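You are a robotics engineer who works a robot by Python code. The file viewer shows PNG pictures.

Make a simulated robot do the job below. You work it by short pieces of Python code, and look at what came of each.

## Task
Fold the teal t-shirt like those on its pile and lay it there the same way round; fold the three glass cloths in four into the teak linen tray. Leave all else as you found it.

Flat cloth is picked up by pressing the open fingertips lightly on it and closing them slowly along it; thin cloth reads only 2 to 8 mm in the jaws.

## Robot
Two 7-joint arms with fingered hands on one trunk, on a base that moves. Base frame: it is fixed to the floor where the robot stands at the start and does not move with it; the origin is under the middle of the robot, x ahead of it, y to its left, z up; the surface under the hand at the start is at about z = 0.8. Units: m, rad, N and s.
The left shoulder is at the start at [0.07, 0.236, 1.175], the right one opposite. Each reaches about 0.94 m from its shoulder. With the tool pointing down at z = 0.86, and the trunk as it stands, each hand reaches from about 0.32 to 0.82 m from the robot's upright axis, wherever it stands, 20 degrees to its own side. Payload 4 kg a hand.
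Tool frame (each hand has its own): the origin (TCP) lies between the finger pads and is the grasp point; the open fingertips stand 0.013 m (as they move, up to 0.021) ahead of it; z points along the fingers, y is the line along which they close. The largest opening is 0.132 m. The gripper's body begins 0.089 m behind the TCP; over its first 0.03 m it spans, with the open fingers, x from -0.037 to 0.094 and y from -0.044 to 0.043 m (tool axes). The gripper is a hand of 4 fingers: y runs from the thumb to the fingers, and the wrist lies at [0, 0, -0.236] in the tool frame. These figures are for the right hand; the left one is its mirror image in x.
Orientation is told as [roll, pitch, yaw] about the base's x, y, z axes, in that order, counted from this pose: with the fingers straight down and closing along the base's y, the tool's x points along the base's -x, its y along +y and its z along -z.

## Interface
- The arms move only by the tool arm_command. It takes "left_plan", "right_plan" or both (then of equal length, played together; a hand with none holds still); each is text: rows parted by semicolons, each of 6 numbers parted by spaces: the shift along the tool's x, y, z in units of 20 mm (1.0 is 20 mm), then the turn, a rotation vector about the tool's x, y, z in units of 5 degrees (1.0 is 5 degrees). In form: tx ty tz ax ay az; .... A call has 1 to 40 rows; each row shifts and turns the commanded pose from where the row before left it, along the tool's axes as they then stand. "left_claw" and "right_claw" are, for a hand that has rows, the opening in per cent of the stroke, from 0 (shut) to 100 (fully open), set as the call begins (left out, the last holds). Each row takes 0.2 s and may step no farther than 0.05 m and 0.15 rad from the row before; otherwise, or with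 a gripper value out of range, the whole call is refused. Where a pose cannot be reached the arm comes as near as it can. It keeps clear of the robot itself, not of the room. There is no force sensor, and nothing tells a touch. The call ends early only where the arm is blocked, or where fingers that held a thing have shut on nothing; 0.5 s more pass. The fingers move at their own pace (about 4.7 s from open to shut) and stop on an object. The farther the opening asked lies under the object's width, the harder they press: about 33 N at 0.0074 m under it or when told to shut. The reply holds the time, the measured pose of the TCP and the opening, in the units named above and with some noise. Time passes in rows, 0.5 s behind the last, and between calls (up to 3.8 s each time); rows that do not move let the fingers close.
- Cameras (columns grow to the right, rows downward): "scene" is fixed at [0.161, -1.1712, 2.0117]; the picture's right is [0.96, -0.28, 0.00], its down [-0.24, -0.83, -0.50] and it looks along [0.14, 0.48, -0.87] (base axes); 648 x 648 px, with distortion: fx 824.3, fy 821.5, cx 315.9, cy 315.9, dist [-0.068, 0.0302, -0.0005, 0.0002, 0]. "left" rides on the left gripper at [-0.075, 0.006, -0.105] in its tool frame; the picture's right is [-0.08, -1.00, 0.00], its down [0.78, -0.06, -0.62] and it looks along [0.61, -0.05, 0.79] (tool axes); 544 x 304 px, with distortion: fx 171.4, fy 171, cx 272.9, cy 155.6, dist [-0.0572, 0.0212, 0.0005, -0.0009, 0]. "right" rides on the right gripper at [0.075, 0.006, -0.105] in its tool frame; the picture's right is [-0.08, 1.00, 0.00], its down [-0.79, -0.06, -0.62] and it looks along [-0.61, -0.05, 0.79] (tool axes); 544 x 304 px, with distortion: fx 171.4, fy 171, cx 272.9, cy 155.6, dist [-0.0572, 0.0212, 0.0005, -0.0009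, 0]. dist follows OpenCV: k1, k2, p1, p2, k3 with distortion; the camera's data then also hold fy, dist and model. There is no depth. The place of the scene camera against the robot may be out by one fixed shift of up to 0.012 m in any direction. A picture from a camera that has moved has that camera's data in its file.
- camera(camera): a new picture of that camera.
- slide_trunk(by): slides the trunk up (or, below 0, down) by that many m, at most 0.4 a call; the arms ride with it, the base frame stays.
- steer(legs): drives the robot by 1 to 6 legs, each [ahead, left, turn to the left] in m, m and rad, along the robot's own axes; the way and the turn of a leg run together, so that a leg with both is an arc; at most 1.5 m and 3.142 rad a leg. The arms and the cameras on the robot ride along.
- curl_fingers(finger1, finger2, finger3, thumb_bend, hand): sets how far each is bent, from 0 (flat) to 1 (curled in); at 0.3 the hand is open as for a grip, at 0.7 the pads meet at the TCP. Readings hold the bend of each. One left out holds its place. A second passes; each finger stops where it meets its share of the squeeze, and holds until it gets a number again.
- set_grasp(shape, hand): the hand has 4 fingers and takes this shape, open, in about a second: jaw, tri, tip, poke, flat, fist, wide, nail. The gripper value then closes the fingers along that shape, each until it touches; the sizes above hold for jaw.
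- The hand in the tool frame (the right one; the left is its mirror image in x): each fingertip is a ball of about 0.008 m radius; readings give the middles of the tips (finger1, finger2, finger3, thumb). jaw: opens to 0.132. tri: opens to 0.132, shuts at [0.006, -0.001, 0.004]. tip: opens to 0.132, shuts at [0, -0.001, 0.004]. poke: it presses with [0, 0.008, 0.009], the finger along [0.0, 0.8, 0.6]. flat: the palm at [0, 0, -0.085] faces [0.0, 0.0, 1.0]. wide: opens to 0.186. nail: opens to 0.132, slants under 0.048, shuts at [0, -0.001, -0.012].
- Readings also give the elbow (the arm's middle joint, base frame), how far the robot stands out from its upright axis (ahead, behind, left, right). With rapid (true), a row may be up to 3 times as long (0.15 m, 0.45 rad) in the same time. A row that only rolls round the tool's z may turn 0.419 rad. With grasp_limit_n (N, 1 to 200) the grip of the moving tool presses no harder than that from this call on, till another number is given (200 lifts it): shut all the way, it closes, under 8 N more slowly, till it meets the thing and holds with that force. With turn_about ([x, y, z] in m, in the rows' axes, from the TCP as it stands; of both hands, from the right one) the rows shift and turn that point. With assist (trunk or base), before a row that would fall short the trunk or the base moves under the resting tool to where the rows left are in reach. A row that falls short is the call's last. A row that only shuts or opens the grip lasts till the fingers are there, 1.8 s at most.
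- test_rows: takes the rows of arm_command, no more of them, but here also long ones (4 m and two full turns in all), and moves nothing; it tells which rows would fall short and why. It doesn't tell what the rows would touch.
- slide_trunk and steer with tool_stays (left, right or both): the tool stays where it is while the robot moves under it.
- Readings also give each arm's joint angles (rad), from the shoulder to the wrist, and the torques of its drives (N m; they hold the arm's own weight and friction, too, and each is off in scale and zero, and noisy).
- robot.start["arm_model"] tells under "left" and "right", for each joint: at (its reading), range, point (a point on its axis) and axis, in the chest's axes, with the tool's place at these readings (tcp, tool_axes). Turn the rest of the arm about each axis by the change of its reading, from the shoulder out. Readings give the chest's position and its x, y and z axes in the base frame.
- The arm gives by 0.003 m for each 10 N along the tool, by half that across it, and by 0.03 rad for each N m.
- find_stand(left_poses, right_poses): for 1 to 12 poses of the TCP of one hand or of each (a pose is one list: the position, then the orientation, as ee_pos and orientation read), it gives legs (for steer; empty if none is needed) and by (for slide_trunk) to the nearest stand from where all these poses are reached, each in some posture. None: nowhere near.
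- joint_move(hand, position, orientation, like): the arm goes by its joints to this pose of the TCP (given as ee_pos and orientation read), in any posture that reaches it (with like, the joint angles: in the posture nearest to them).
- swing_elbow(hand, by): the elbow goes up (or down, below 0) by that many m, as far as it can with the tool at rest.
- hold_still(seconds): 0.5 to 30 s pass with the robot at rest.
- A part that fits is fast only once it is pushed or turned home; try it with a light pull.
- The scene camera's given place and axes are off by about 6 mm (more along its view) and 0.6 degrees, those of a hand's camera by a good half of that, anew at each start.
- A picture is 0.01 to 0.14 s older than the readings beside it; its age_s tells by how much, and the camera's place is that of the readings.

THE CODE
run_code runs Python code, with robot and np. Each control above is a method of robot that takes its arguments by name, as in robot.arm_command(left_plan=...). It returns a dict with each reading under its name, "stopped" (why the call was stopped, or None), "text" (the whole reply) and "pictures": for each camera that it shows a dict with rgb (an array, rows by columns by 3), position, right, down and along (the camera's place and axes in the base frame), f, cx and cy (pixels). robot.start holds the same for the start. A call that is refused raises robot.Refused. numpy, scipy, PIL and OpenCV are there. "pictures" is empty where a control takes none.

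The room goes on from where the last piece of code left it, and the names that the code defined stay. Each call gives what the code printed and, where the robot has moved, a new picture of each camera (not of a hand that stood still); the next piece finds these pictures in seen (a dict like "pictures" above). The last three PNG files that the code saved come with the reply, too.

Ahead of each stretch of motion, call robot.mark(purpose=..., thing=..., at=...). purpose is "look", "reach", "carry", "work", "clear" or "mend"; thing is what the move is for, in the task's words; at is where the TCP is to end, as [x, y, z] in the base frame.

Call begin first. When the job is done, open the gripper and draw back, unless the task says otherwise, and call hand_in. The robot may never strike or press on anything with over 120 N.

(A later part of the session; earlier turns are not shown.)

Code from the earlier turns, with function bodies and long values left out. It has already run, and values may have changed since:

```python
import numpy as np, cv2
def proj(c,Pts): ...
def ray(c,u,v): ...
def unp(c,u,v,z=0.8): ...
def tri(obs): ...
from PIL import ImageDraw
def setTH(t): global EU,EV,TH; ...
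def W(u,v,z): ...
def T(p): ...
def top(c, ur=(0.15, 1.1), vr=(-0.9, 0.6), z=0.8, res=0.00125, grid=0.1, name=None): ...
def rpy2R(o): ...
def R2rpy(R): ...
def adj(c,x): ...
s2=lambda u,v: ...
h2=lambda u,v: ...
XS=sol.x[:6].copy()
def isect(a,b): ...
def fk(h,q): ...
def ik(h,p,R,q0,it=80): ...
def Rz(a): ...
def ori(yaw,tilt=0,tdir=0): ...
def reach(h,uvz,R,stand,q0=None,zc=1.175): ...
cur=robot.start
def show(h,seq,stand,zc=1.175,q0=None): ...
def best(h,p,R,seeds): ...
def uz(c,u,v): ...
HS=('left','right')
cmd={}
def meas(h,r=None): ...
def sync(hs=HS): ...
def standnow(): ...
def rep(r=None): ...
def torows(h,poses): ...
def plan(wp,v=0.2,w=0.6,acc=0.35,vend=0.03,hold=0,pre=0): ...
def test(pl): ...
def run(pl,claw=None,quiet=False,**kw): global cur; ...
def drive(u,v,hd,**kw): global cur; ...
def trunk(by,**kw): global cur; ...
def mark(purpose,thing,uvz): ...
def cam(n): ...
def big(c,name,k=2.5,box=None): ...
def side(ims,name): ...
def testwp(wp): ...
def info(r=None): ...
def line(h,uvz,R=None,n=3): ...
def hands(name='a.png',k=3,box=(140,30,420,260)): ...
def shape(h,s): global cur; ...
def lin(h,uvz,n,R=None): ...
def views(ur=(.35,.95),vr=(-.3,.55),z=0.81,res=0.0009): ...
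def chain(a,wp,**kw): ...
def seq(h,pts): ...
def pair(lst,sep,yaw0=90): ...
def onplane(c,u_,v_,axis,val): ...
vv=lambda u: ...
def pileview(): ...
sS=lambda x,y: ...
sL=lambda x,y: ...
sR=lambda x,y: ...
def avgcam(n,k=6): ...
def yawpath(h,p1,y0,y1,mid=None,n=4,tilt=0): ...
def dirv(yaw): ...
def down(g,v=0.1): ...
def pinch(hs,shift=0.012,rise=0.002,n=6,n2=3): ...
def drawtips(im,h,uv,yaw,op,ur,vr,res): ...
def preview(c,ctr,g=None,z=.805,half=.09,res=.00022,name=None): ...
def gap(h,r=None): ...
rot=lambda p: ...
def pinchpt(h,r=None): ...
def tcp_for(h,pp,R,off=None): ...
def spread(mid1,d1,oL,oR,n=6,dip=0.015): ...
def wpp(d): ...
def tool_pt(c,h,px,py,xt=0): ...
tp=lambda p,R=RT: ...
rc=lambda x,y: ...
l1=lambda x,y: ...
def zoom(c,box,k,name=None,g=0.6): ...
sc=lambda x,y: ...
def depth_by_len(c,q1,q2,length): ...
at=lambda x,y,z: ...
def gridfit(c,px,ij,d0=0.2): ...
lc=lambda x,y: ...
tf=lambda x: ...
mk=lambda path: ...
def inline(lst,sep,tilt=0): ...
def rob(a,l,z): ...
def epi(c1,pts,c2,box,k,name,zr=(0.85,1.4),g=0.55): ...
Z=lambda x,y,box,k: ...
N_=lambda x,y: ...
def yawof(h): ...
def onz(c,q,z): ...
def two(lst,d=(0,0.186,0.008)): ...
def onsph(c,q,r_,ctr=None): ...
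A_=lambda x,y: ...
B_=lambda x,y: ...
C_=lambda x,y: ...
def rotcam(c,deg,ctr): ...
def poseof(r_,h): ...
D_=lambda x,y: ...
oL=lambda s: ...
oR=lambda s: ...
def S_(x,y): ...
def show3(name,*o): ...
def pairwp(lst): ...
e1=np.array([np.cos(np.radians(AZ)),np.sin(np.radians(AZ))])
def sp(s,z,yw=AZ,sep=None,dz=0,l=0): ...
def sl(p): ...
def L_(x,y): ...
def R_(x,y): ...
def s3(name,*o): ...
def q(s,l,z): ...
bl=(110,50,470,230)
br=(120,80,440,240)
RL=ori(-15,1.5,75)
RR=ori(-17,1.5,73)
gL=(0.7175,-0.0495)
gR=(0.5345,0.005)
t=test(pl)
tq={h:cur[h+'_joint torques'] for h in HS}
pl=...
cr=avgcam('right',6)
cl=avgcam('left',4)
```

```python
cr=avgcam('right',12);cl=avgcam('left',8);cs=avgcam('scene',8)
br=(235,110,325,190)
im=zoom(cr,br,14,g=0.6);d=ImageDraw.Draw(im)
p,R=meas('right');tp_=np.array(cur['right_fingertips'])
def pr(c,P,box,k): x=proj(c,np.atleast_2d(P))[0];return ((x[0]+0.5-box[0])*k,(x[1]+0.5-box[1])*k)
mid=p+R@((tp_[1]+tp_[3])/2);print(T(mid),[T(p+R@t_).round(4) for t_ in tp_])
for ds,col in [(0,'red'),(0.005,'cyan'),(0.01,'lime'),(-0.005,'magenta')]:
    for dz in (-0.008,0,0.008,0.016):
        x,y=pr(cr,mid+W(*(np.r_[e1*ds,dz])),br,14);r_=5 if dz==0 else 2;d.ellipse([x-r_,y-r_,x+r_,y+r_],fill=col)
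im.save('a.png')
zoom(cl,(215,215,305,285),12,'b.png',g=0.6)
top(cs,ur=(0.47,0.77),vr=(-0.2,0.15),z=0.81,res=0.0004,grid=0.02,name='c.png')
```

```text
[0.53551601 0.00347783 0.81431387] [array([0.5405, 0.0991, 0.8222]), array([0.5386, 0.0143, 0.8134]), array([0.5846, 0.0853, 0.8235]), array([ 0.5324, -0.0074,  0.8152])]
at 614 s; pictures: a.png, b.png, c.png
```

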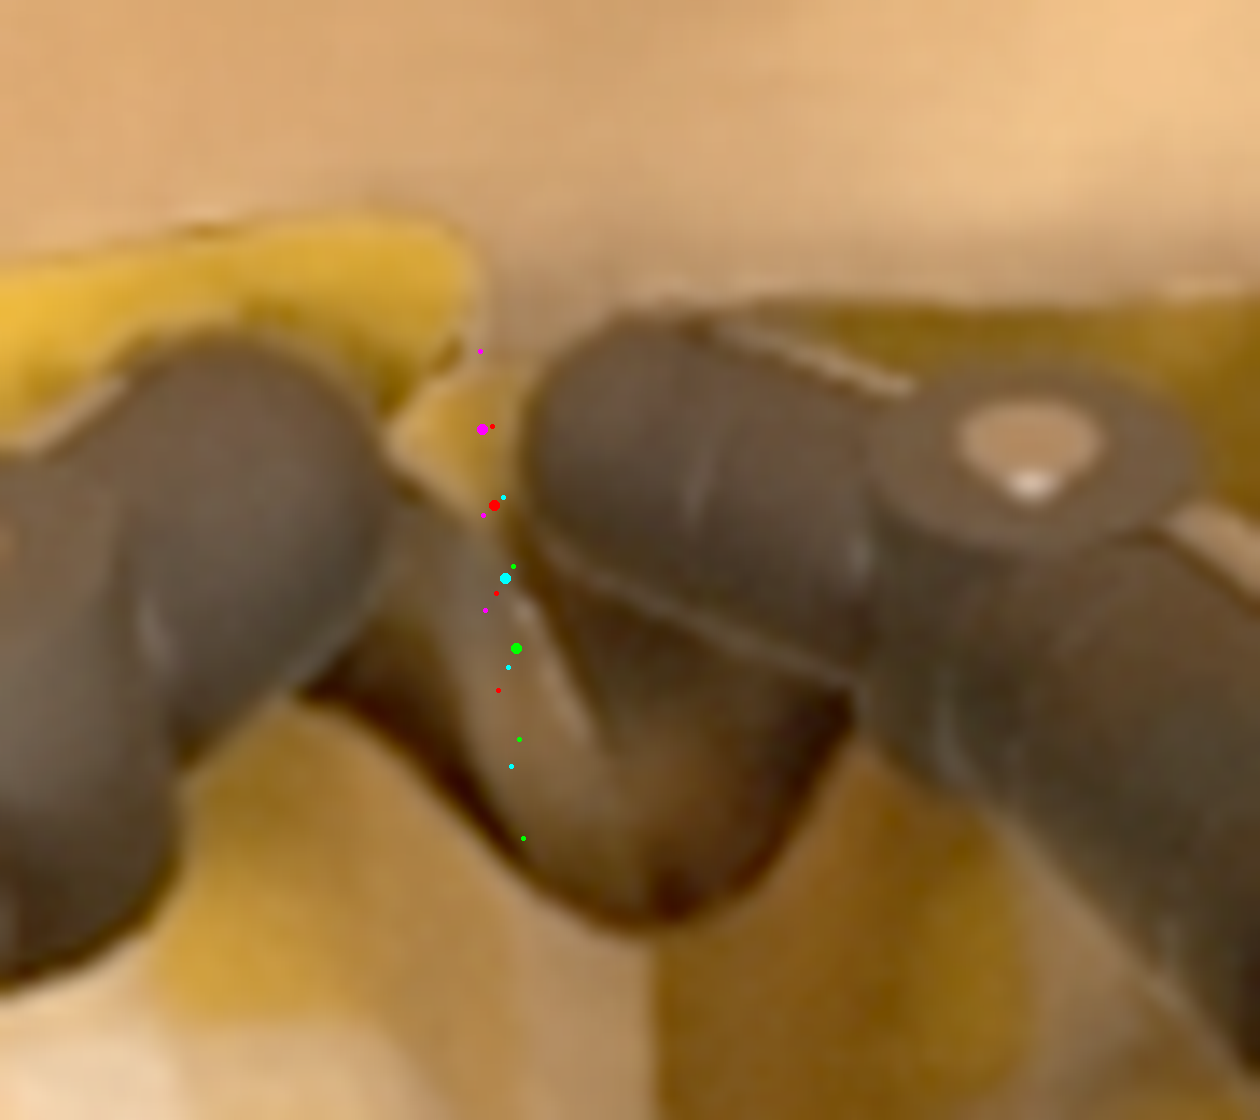

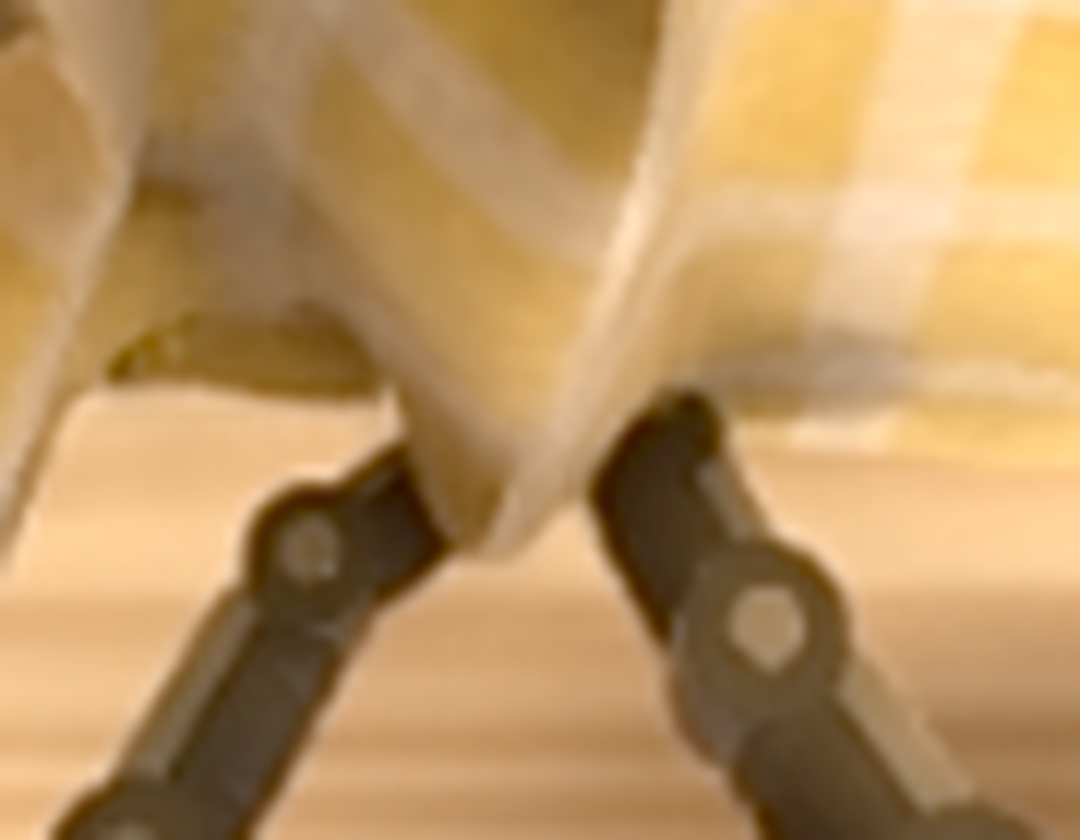

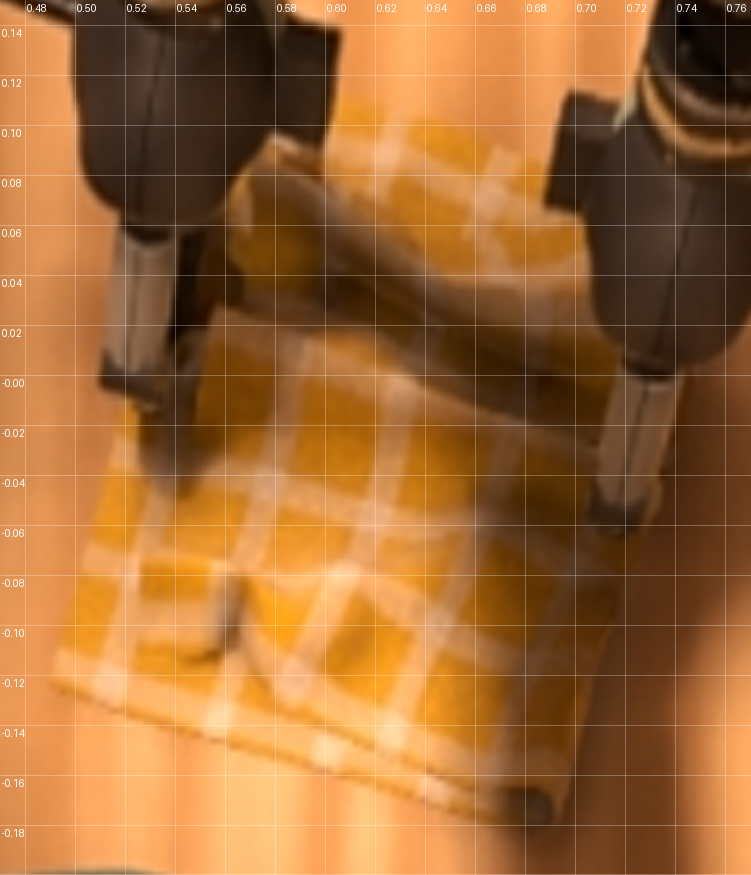

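```python
pR=T(cmd['right'][0]);E1=np.r_[e1,0]
p1=pR.copy();p1[2]=0.8215;p2=p1+E1*0.0075
mark('work','yellow glass cloth',p2)
pl={'left':seq('left',[((gL[0]-0.002,gL[1],0.8140),2),((gL[0]-0.002,gL[1],0.8165),3)]),'right':seq('right',[(tuple(p1),2),(tuple(p2),3)])}
r=run(pl,claw={'left':0},grasp_limit_n=15)
print(gap('left'),gap('right'))
cr=avgcam('right',10);cl=avgcam('left',5)
def dots(cr,br,k):
    im=zoom(cr,br,k,g=0.6);d=ImageDraw.Draw(im)
    p,R=meas('right');tp_=np.array(cur['right_fingertips']);mid=p+R@((tp_[1]+tp_[3])/2)
    for ds,col in [(0,'red'),(0.005,'cyan'),(-0.01,'lime'),(-0.005,'magenta')]:
        for dz in (-0.008,0,0.008,0.016):
            x,y=pr(cr,mid+W(*(np.r_[e1*ds,dz])),br,k);r_=5 if dz==0 else 2;d.ellipse([x-r_,y-r_,x+r_,y+r_],fill=col)
    return im
side([zoom(cl,(225,105,315,185),10,g=0.6),dots(cr,(230,105,320,185),10)],'a.png')
```

```text
t 615.2 stopped None stand [ 0.12  -0.096 -0.578] chest z 1.3824
  left [ 0.7171 -0.0504  0.8161] err mm [ 1.6 -0.9 -0.4] deg 0.2 w 0.008 q [ 1.32 -0.06 -2.17  0.79 -0.99  0.18 -2.41]
  right [0.5429 0.0028 0.8215] err mm [ 1.2 -0.2  0. ] deg 0.3 w 0.0103 q [ 1.31 -0.16 -2.09  1.3  -1.01 -0.13  1.78]
0.01954328529188478 0.02667002062241422
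at 615 s; pictures: scene, right, left, a.png
```

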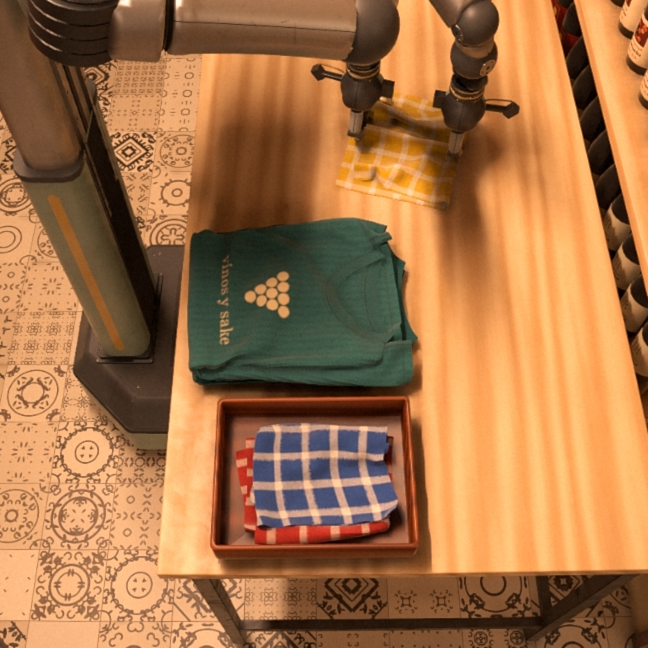

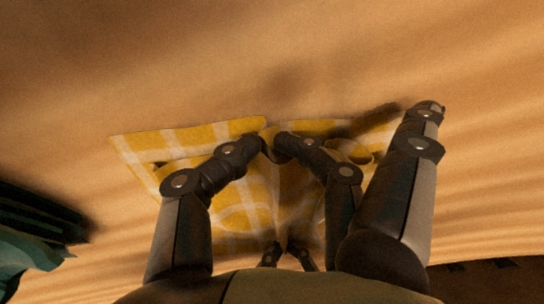

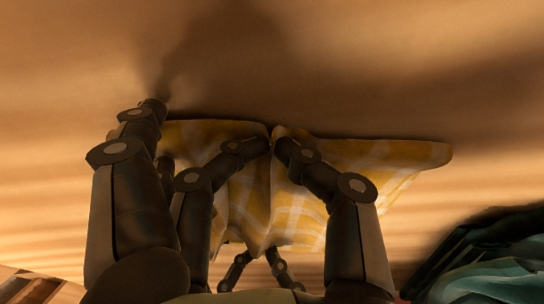

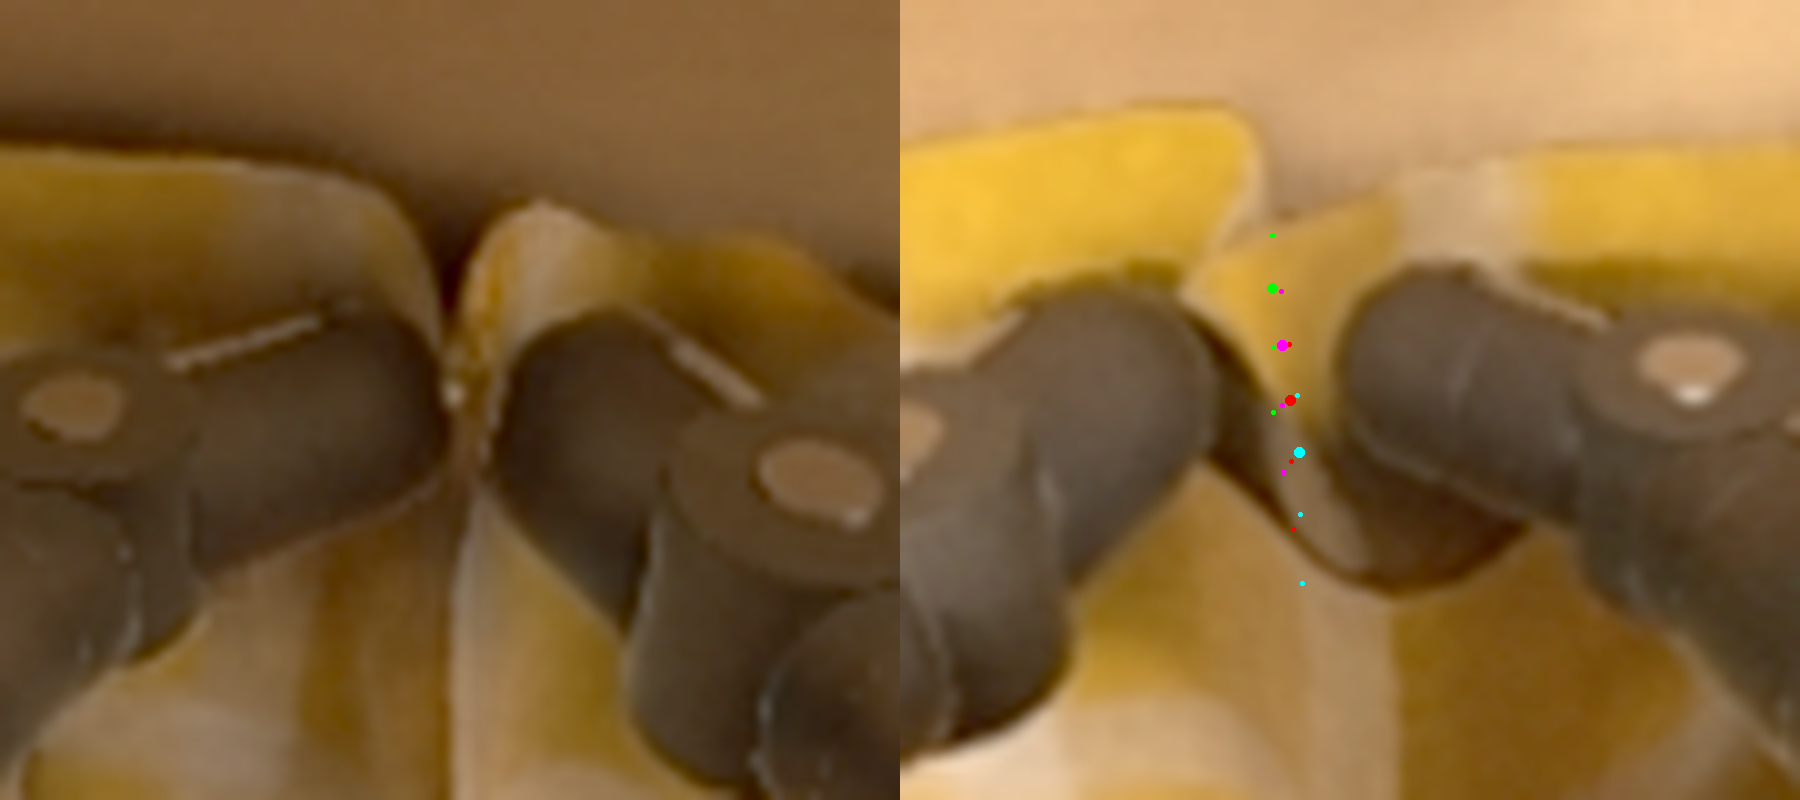

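```python
p3=p2.copy();p3[2]=0.8185
pl={'right':seq('right',[(tuple(p3),2),(tuple(p3),3)])}
r=run(pl,claw={'right':0},grasp_limit_n=15)
print(gap('left'),gap('right'),cur['right_fingertips'])
cr=avgcam('right',10)
dots(cr,(230,105,320,185),12).save('a.png')
for h in HS: p=T(meas(h)[0]+meas(h)[1]@pinchpt(h));print(h,p.round(4),sl(p))
```

```text
t 616.7 stopped None stand [ 0.12  -0.096 -0.578] chest z 1.3824
  left [ 0.717  -0.0506  0.816 ] err mm [ 1.5 -1.1 -0.5] deg 0.3 w 0.008 q [ 1.32 -0.06 -2.17  0.79 -0.99  0.18 -2.41]
  right [0.5429 0.0027 0.8186] err mm [ 1.1 -0.4  0.1] deg 0.3 w 0.0077 q [ 1.31 -0.16 -2.1   1.29 -1.01 -0.13  1.78]
0.01954328529188478 0.017418668146560456 [[0.0233, 0.0796, 0.002], [0.0, 0.0064, 0.0029], [-0.0225, 0.0868, -0.001], [-0.0001, -0.011, 0.0021]]
left [ 0.7167 -0.0522  0.8134] [0.2075 0.0166]
right [5.422e-01 6.000e-04 8.160e-01] [0.0253 0.0224]
at 617 s; pictures: scene, right, a.png
```

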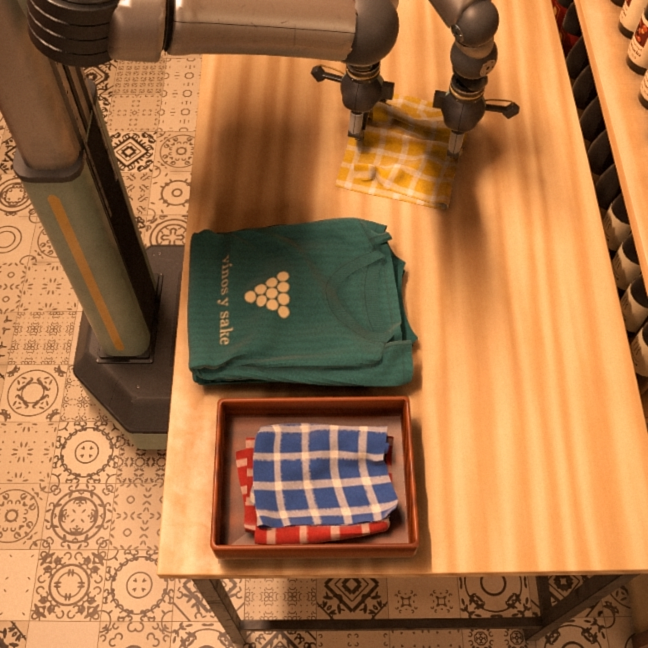

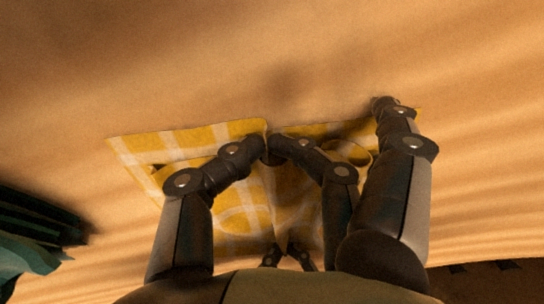

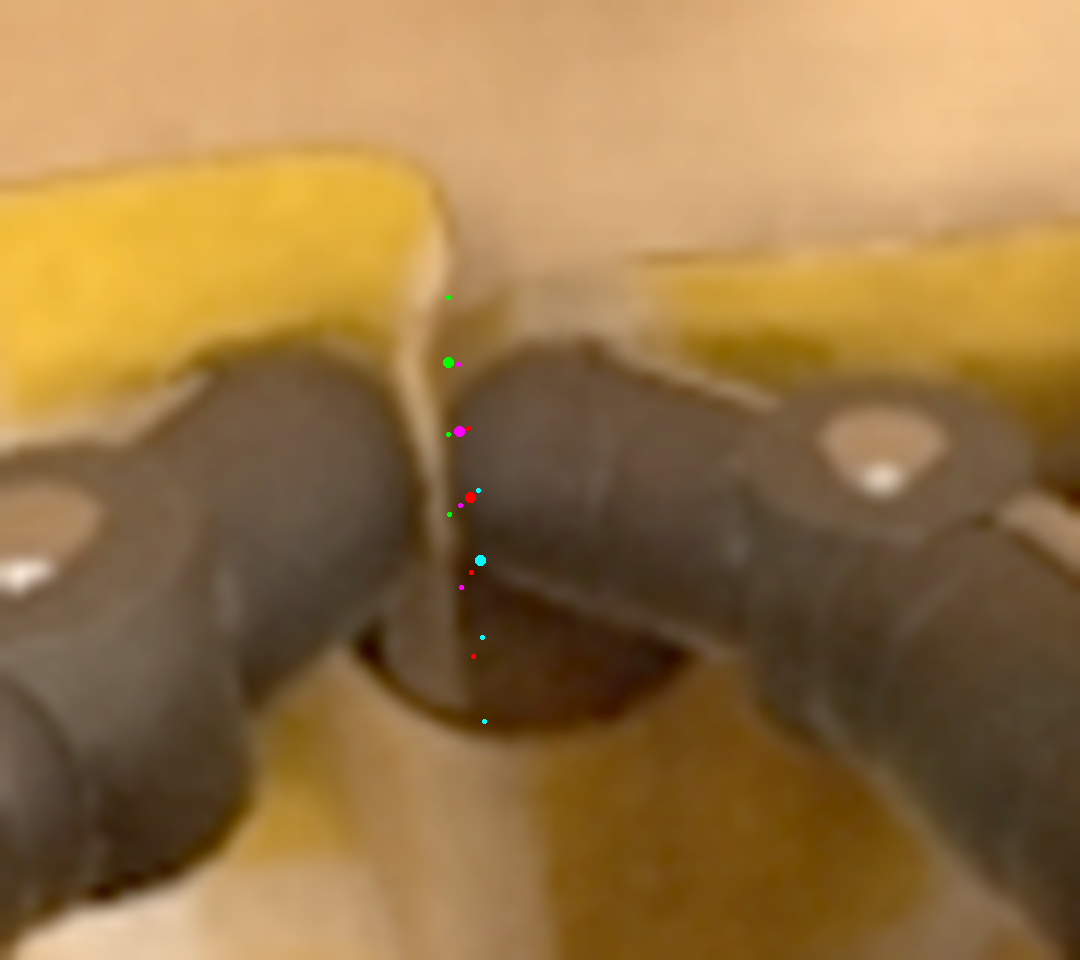

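```python
SEP=0.177
wp=inline([(0.6295,-0.0235,0.865,-16.5,1.0),(0.625,-0.023,0.95,-14,0),(0.60,-0.022,1.02,0,0)],SEP)
pl=plan(wp,v=0.11,vend=0.04);t=test(pl)
mark('work','yellow glass cloth',(0.60,-0.022,1.02))
if 'short' not in t['text']: r=run(pl)
else: print(t['text'])
print(gap('left'),gap('right'))
cr=seen_r=r['pictures']['right'];cl=r['pictures']['left'];cs=adj(r['pictures']['scene'],XS)
side([zoom(cl,(150,30,400,260),3.6,g=0.6),zoom(cr,(150,30,400,260),3.6,g=0.6)],'a.png')
zoom(cs,(320,0,540,200),5,'b.png',g=0.8)
```

```text
11 rows: every row is in reach
left fingertips at the last pose, as now bent (base frame): [[0.702, -0.136, 1.014], [0.661, -0.197, 1.014], [0.657, -0.124, 1.014], [0.656, -0.216, 1.016]]
right fingertips at the last pose, as now bent (base frame): [[0.487, -0.074, 1.018], [0.49, -0.152, 1.018], [0.534, -0.08, 1.022], [0.485, -0.168, 1.019]]
t 619.6 stopped None stand [ 0.12  -0.096 -0.578] chest z 1.3822
  left [ 0.6906 -0.0227  1.0181] err mm [ 2.1 -0.7 -0.9] deg 0.3 w 0.008 q [ 1.71  0.26 -1.96  1.45 -1.24  0.17 -1.94]
  right [ 0.5129 -0.0226  1.0206] err mm [ 1.4 -0.6 -0.4] deg 0.4 w 0.0075 q [ 1.73 -0.03 -1.88  1.82 -1.22  0.08  1.83]
0.01850135130199954 0.017418668146560456
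Traceback (most recent call last):
  File "code244", line 8, in <module>
    cr=seen_r=r['pictures']['right'];cl=r['pictures']['left'];cs=adj(r['pictures']['scene'],XS)
              ~~~~~~~~~~~~~^^^^^^^^^
KeyError: 'right'
at 620 s; pictures: scene, right, left
```

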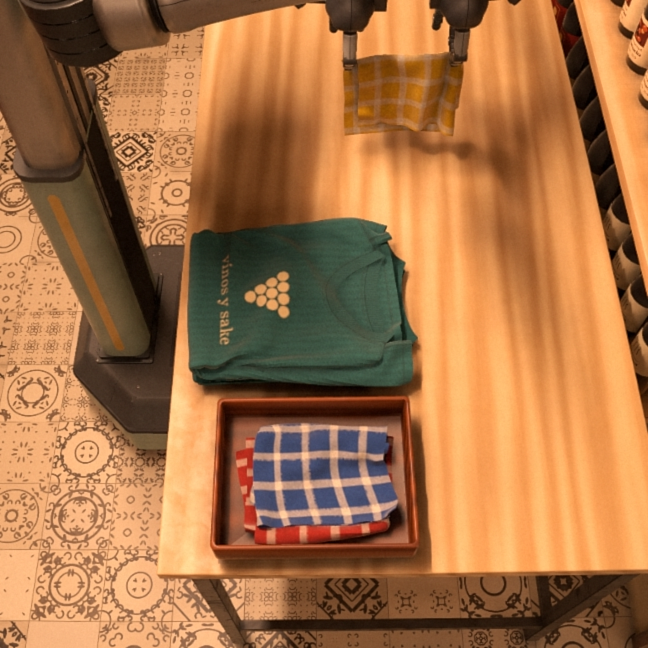

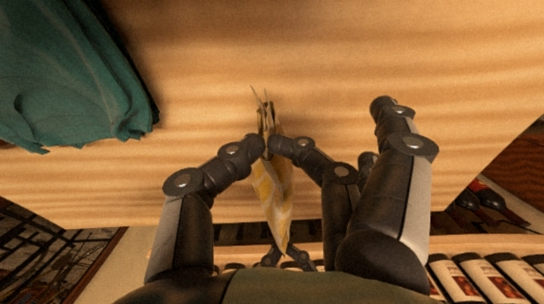

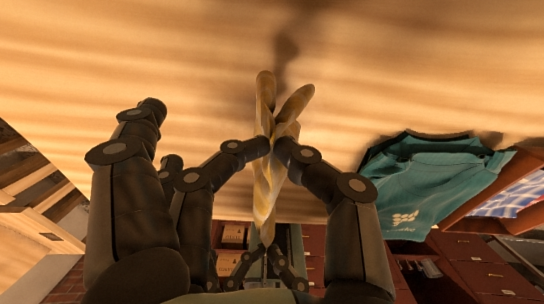

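```python
cr=seen['right'];cl=seen['left'];cs=adj(seen['scene'],XS)
side([zoom(cl,(200,50,350,260),4.3,g=0.6),zoom(cr,(200,50,350,260),4.3,g=0.6)],'a.png')
zoom(cs,(330,30,480,150),8,'b.png',g=0.7)
wp=inline([(0.565,-0.022,1.05,18,0),(0.525,-0.022,1.065,35,0)],SEP)
pl=plan(wp,v=0.14,vend=0.04);t=test(pl)
```

```text
7 rows: every row is in reach
left fingertips at the last pose, as now bent (base frame): [[0.58, -0.051, 1.06], [0.582, -0.125, 1.06], [0.537, -0.066, 1.06], [0.589, -0.142, 1.061]]
right fingertips at the last pose, as now bent (base frame): [[0.37, -0.125, 1.063], [0.416, -0.185, 1.062], [0.413, -0.108, 1.063], [0.422, -0.201, 1.063]]
at 621 s; pictures: scene, a.png, b.png
```

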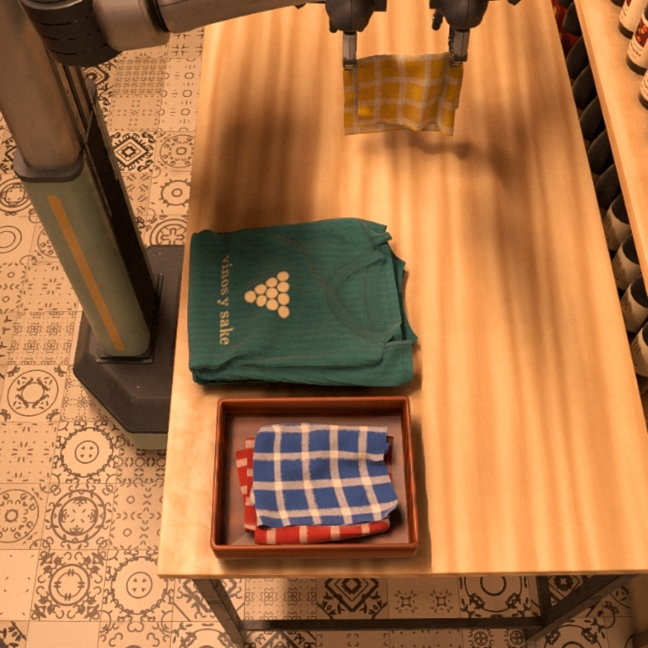

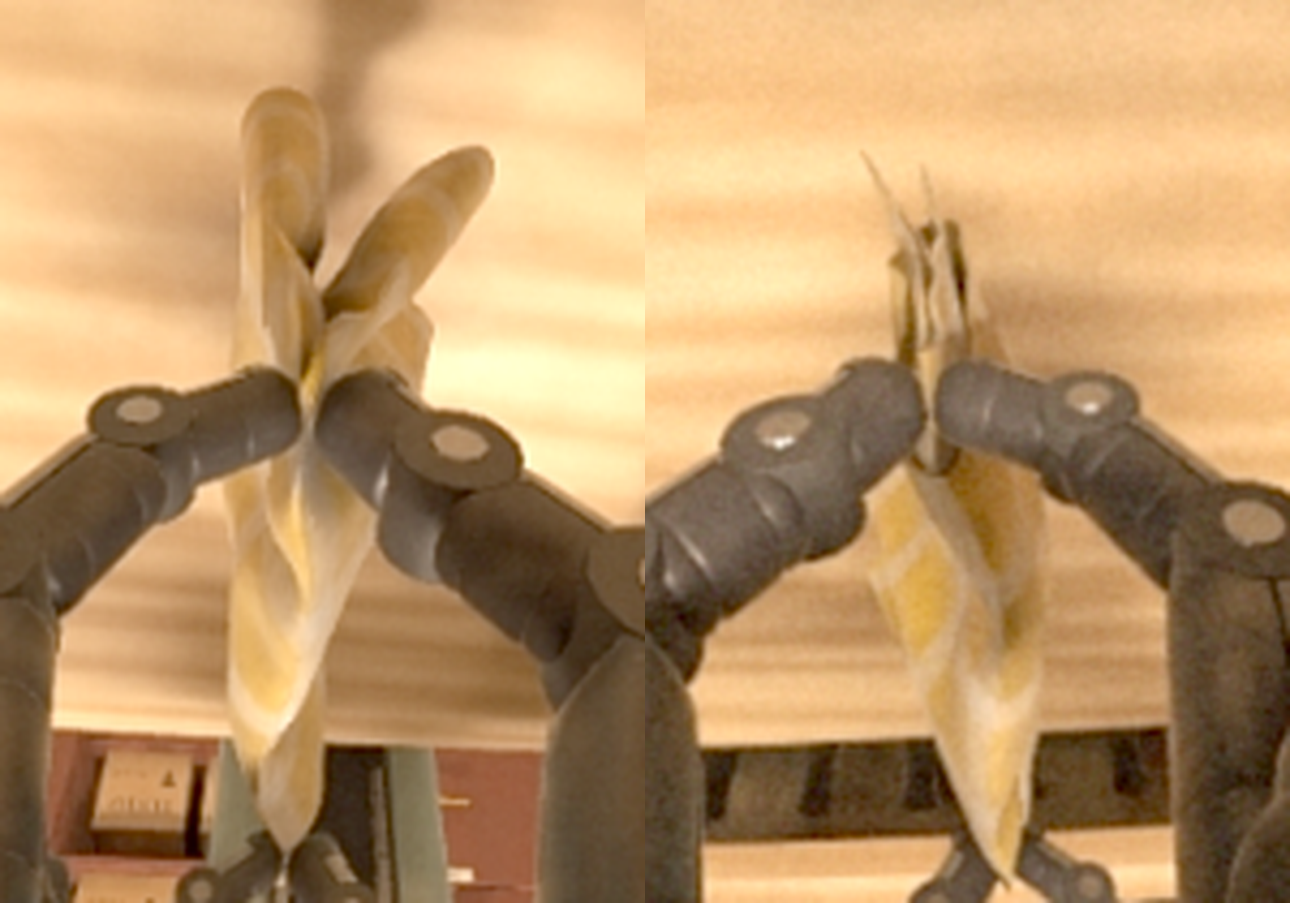

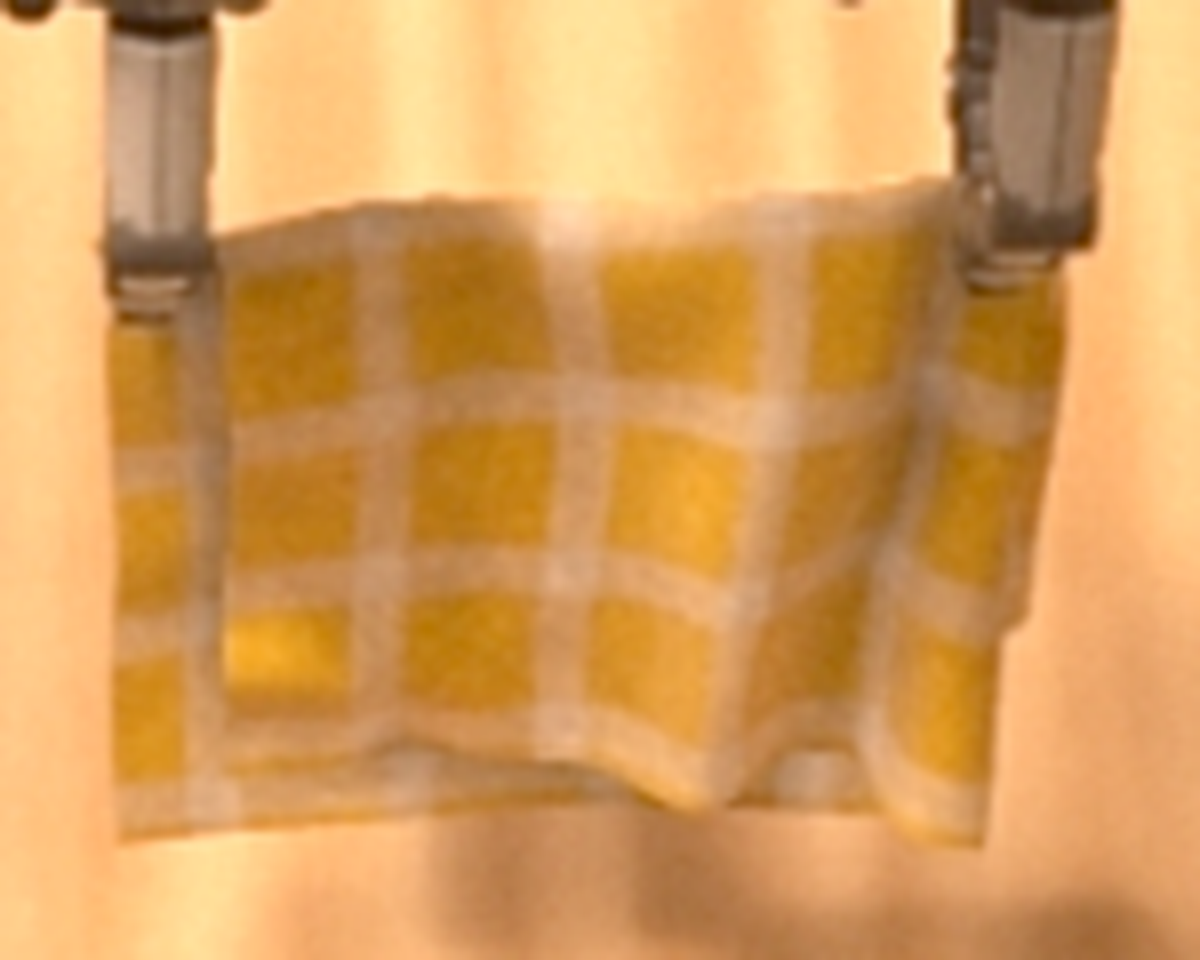

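```python
m=rob(0.415,0.068,1.055);print(m)
wp=inline([(0.57,-0.027,1.045,18,0),(m[0],m[1],1.055,34.4,0)],SEP)
pl=plan(wp,v=0.14,vend=0.04);t=test(pl)
mark('carry','yellow glass cloth',(0.458,-0.612,1.055))
if 'short' not in t['text']:
    r=run(pl);print(gap('left'),gap('right'))
    if not r['stopped'] and min(gap('left'),gap('right'))>0.0155:
        r=drive(0.08,-0.43,-35);print(gap('left'),gap('right'))
else: print(t['text'])
```

```text
(np.float64(0.5357877742167666), np.float64(-0.03190782929044571), 1.055)
7 rows: every row is in reach
left fingertips at the last pose, as now bent (base frame): [[0.589, -0.064, 1.05], [0.59, -0.138, 1.05], [0.546, -0.079, 1.05], [0.596, -0.156, 1.051]]
right fingertips at the last pose, as now bent (base frame): [[0.378, -0.136, 1.053], [0.424, -0.197, 1.052], [0.421, -0.119, 1.053], [0.429, -0.213, 1.053]]
t 623.9 stopped None stand [ 0.12  -0.096 -0.578] chest z 1.3817
  left [0.6104 0.0161 1.0537] err mm [ 1.6 -2.  -0.3] deg 0.2 w 0.0065 q [ 1.86  0.45 -2.    1.88 -1.2   0.16 -1.13]
  right [ 0.4643 -0.0824  1.0554] err mm [ 1.5 -0.5 -0.6] deg 0.2 w 0.0075 q [ 1.84  0.12 -1.86  2.14 -1.21  0.09  1.4 ]
0.018498108011361595 0.017418668146560456
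t 626.7 stopped None stand [  0.081  -0.429 -35.414] chest z 1.3817
  left [ 0.5436 -0.6189  1.0538] err mm [0. 0. 0.] deg 0.0 w 0.0065 q [ 1.86  0.45 -2.    1.89 -1.2   0.16 -1.12]
  right [ 0.3678 -0.6162  1.0552] err mm [0. 0. 0.] deg 0.0 w 0.0075 q [ 1.84  0.12 -1.86  2.14 -1.21  0.09  1.4 ]
0.018498108011361595 0.017418668146560456
at 627 s; pictures: scene, right, left
```

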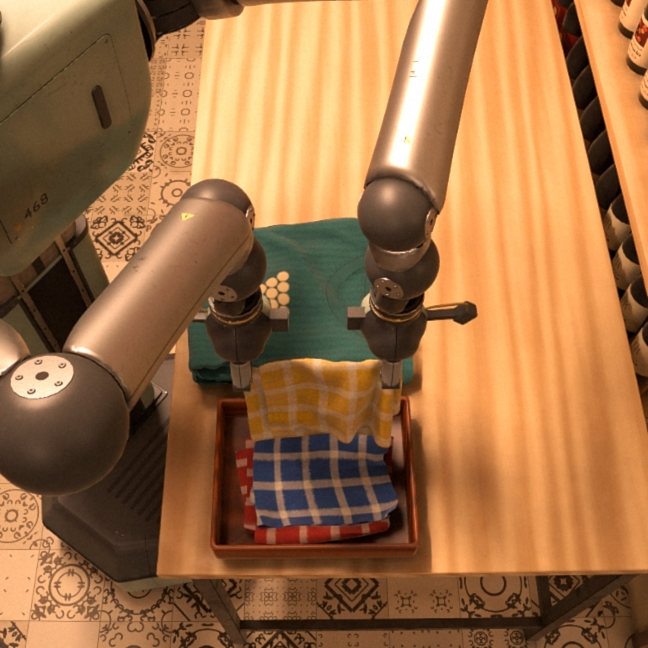

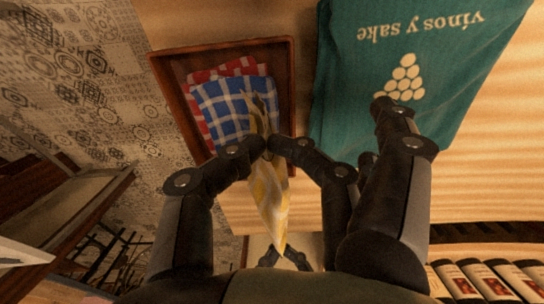

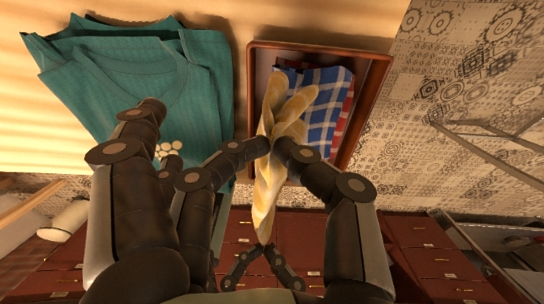

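```python
cs=avgcam('scene',2);cs=avgcam('scene',4);cr=avgcam('right',6);cl=avgcam('left',4)
bl=(235,35,385,185);br=(160,30,310,180);bs=(225,340,425,560)
side([zoom(cl,bl,6,g=0.7),zoom(cr,br,6,g=0.7)],'a.png')
zoom(cs,bs,5,'b.png',g=0.7);print(gap('left'),gap('right'))
```

```text
0.018498108011361595 0.017418668146560456
at 629 s; pictures: a.png, b.png
```

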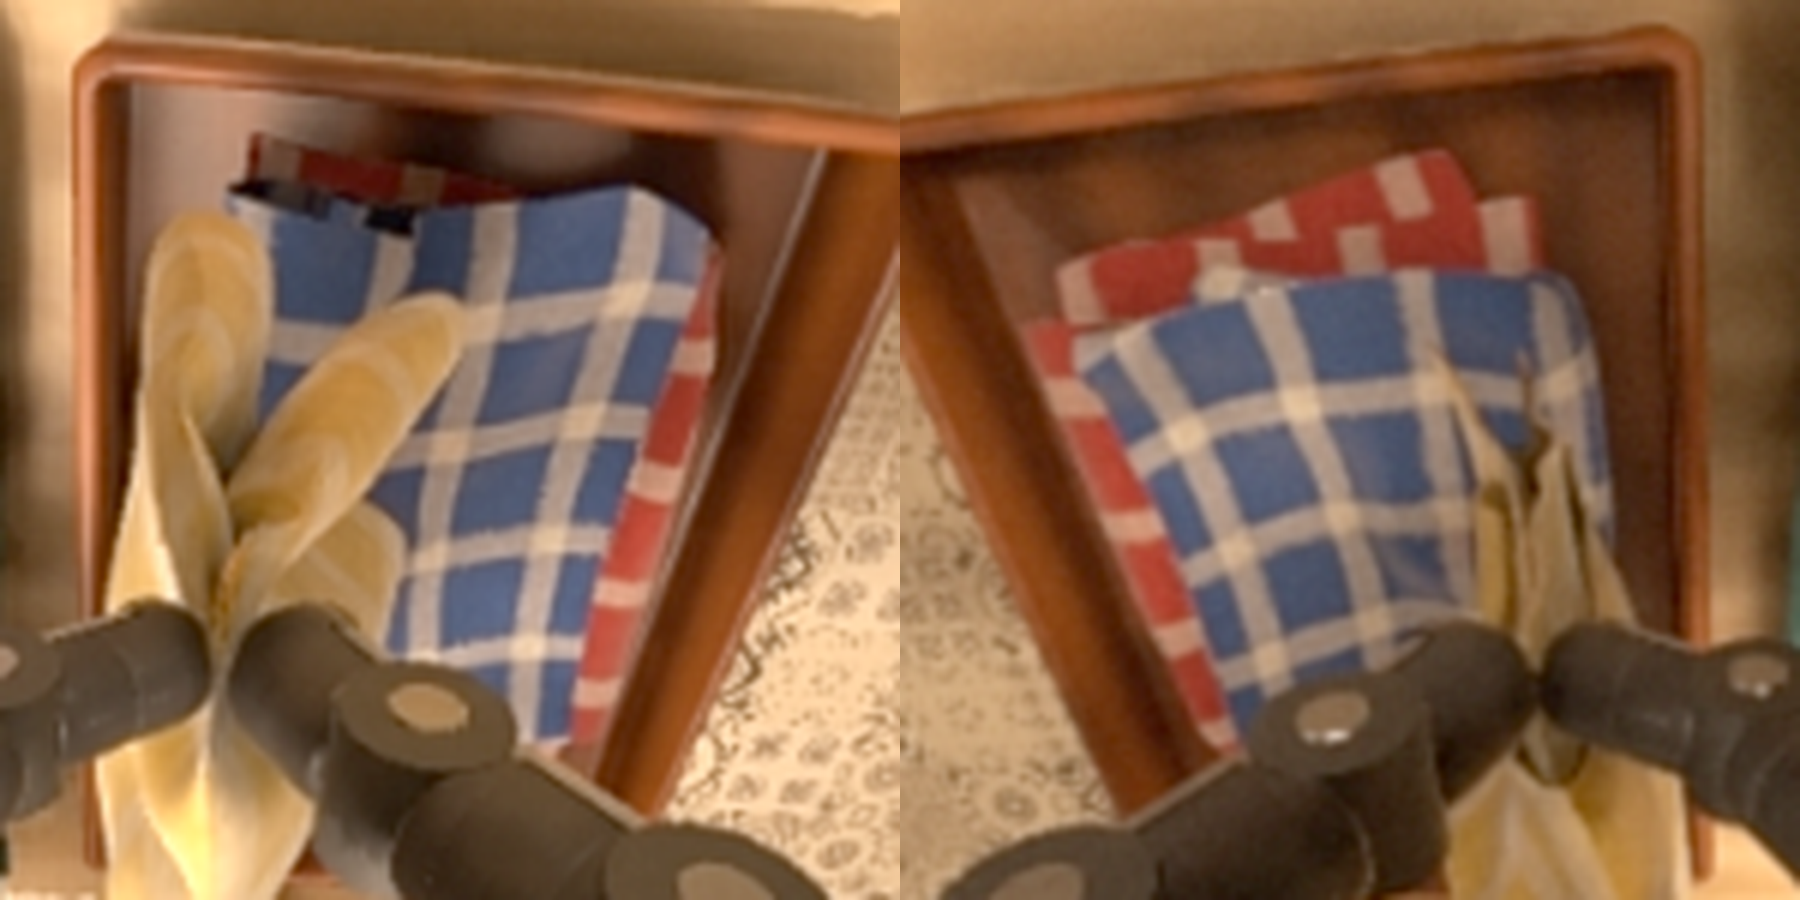

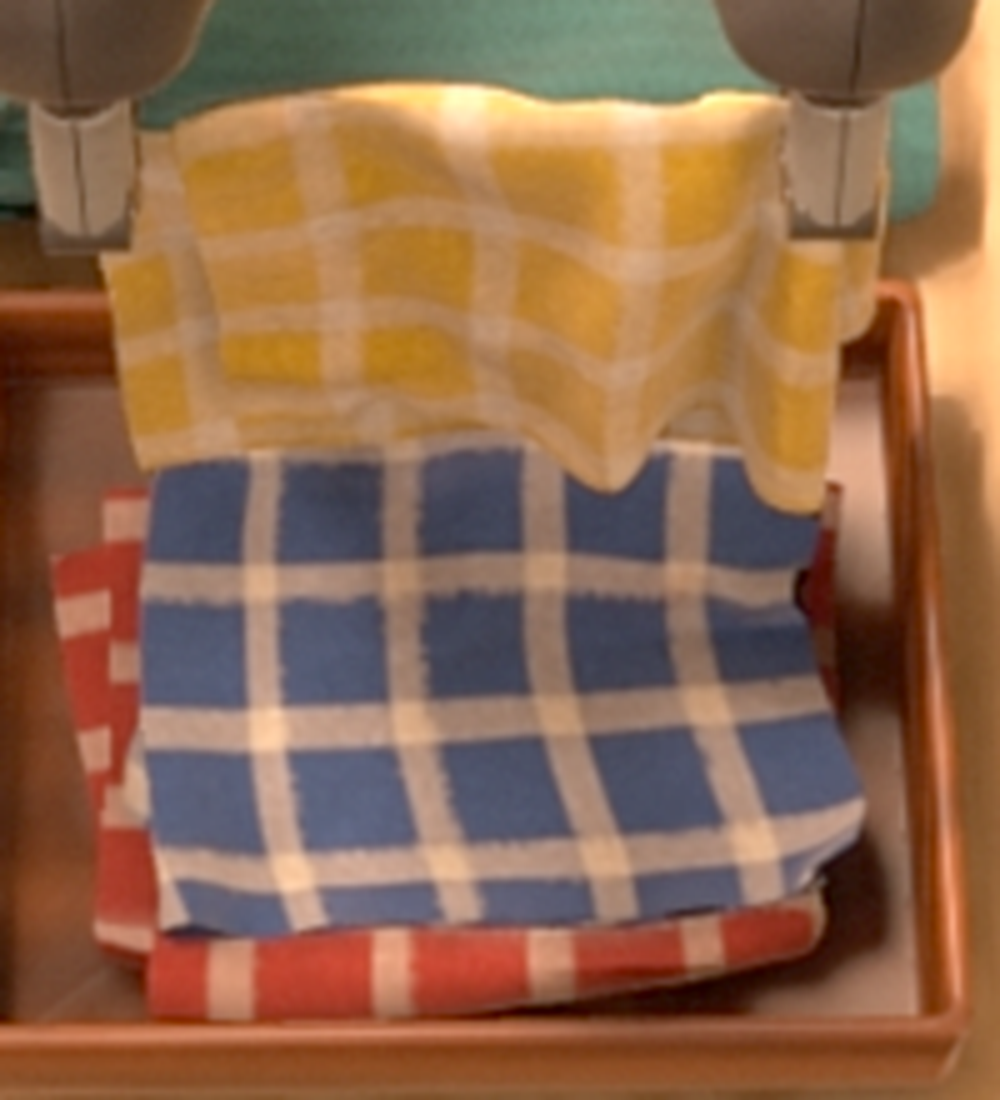

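```python
def L_(x,y): return (cl,*Z(x,y,bl,6))
def R_(x,y): return (cr,*Z(x-900,y,br,6))
def S_(x,y): return (cs,*Z(x,y,bs,5))
show3('C4',L_(630,300),S_(755,840));show3('B4',L_(480,322),S_(705,708));show3('A4',L_(385,335),S_(688,578))
show3('C3',L_(585,425),S_(600,858),R_(1268,665));show3('B3',L_(445,445),S_(560,716),R_(1378,630))
show3('C2',L_(548,545),S_(448,865),R_(1235,560));show3('B2',L_(428,555),S_(412,722),R_(1345,515));show3('A2',S_(403,578),R_(1460,510))
show3('C1',S_(295,873),R_(1185,435));show3('B1',S_(265,728),R_(1300,405));show3('A1',S_(262,583),R_(1440,388))
show3('blue far corner',L_(635,187),S_(865,810))
show3('yellow near corner',R_(1435,350),S_(142,468));show3('yellow far loop -v',L_(445,298),S_(810,515));show3('yellow far loop +v',L_(205,215),S_(860,338));show3('pleat',L_(390,520),S_(612,492))
```

```text
C4 [ 0.5393 -0.7393  0.8367] [0.9 0.9]
B4 [ 0.5267 -0.6968  0.8287] [1. 1.]
A4 [ 0.5237 -0.6636  0.8458] [3. 3.]
C3 [ 0.4955 -0.7417  0.8294] [2.4 1.9 2.2]
B3 [ 0.4847 -0.6971  0.8275] [2.8 2.  2.5]
C2 [ 0.4507 -0.742   0.8285] [3.  1.7 2.6]
B2 [ 0.4403 -0.6993  0.8247] [2.5 1.5 2.8]
A2 [ 0.4363 -0.659   0.8399] [0.4 0.4]
C1 [ 0.4049 -0.7462  0.8322] [0.1 0.1]
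B1 [ 0.3963 -0.7043  0.8388] [0.3 0.3]
A1 [ 0.3948 -0.6595  0.8394] [0.4 0.4]
blue far corner [ 0.5711 -0.731   0.8384] [0.4 0.4]
yellow near corner [ 0.3641 -0.6488  0.907 ] [0.9 0.9]
yellow far loop -v [ 0.5539 -0.6667  0.9088] [1.1 1.1]
yellow far loop +v [ 0.5694 -0.6106  0.9073] [1. 1.]
pleat [ 0.4979 -0.6616  0.9141] [1.4 1.4]
at 629 s; pictures: none, as the robot has not moved
```

```python
UM=0.455
wp=inline([(UM,-0.70,1.046,-1,0),(UM,-0.768,1.02,-1,0),(UM,-0.778,0.992,-1,0)],SEP)
pl=plan(wp,v=0.1,vend=0.02);t=test(pl)
mark('carry','yellow glass cloth',(UM,-0.778,0.992))
if 'short' not in t['text']: r=run(pl)
else: print(t['text'])
print(gap('left'),gap('right'))
cs=avgcam('scene',2);cr=avgcam('right',4);cl=avgcam('left',3)
bl=(170,30,370,200);br=(180,30,380,200);bs=(200,400,440,590)
side([zoom(cl,bl,4.5,g=0.7),zoom(cr,br,4.5,g=0.7)],'a.png')
zoom(cs,bs,5,'b.png',g=0.7)
```

```text
11 rows: every row is in reach
left fingertips at the last pose, as now bent (base frame): [[0.363, -0.826, 0.987], [0.321, -0.888, 0.987], [0.319, -0.814, 0.987], [0.316, -0.905, 0.989]]
right fingertips at the last pose, as now bent (base frame): [[0.148, -0.764, 0.99], [0.15, -0.84, 0.99], [0.193, -0.775, 0.99], [0.145, -0.856, 0.991]]
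t 632.6 stopped None stand [  0.081  -0.429 -35.414] chest z 1.3824
  left [ 0.5448 -0.7787  0.9914] err mm [1.3 0.9 0.4] deg 0.2 w 0.0065 q [ 1.68 -0.03 -2.06  1.18 -1.14  0.28 -1.3 ]
  right [ 0.3661 -0.7768  0.9934] err mm [-0.4 -0.3  0.4] deg 0.2 w 0.0075 q [ 1.77  0.48 -2.08  2.03 -1.13 -0.02  0.91]
0.018498108011361595 0.017418668146560456
at 633 s; pictures: scene, right, left, a.png, b.png
```

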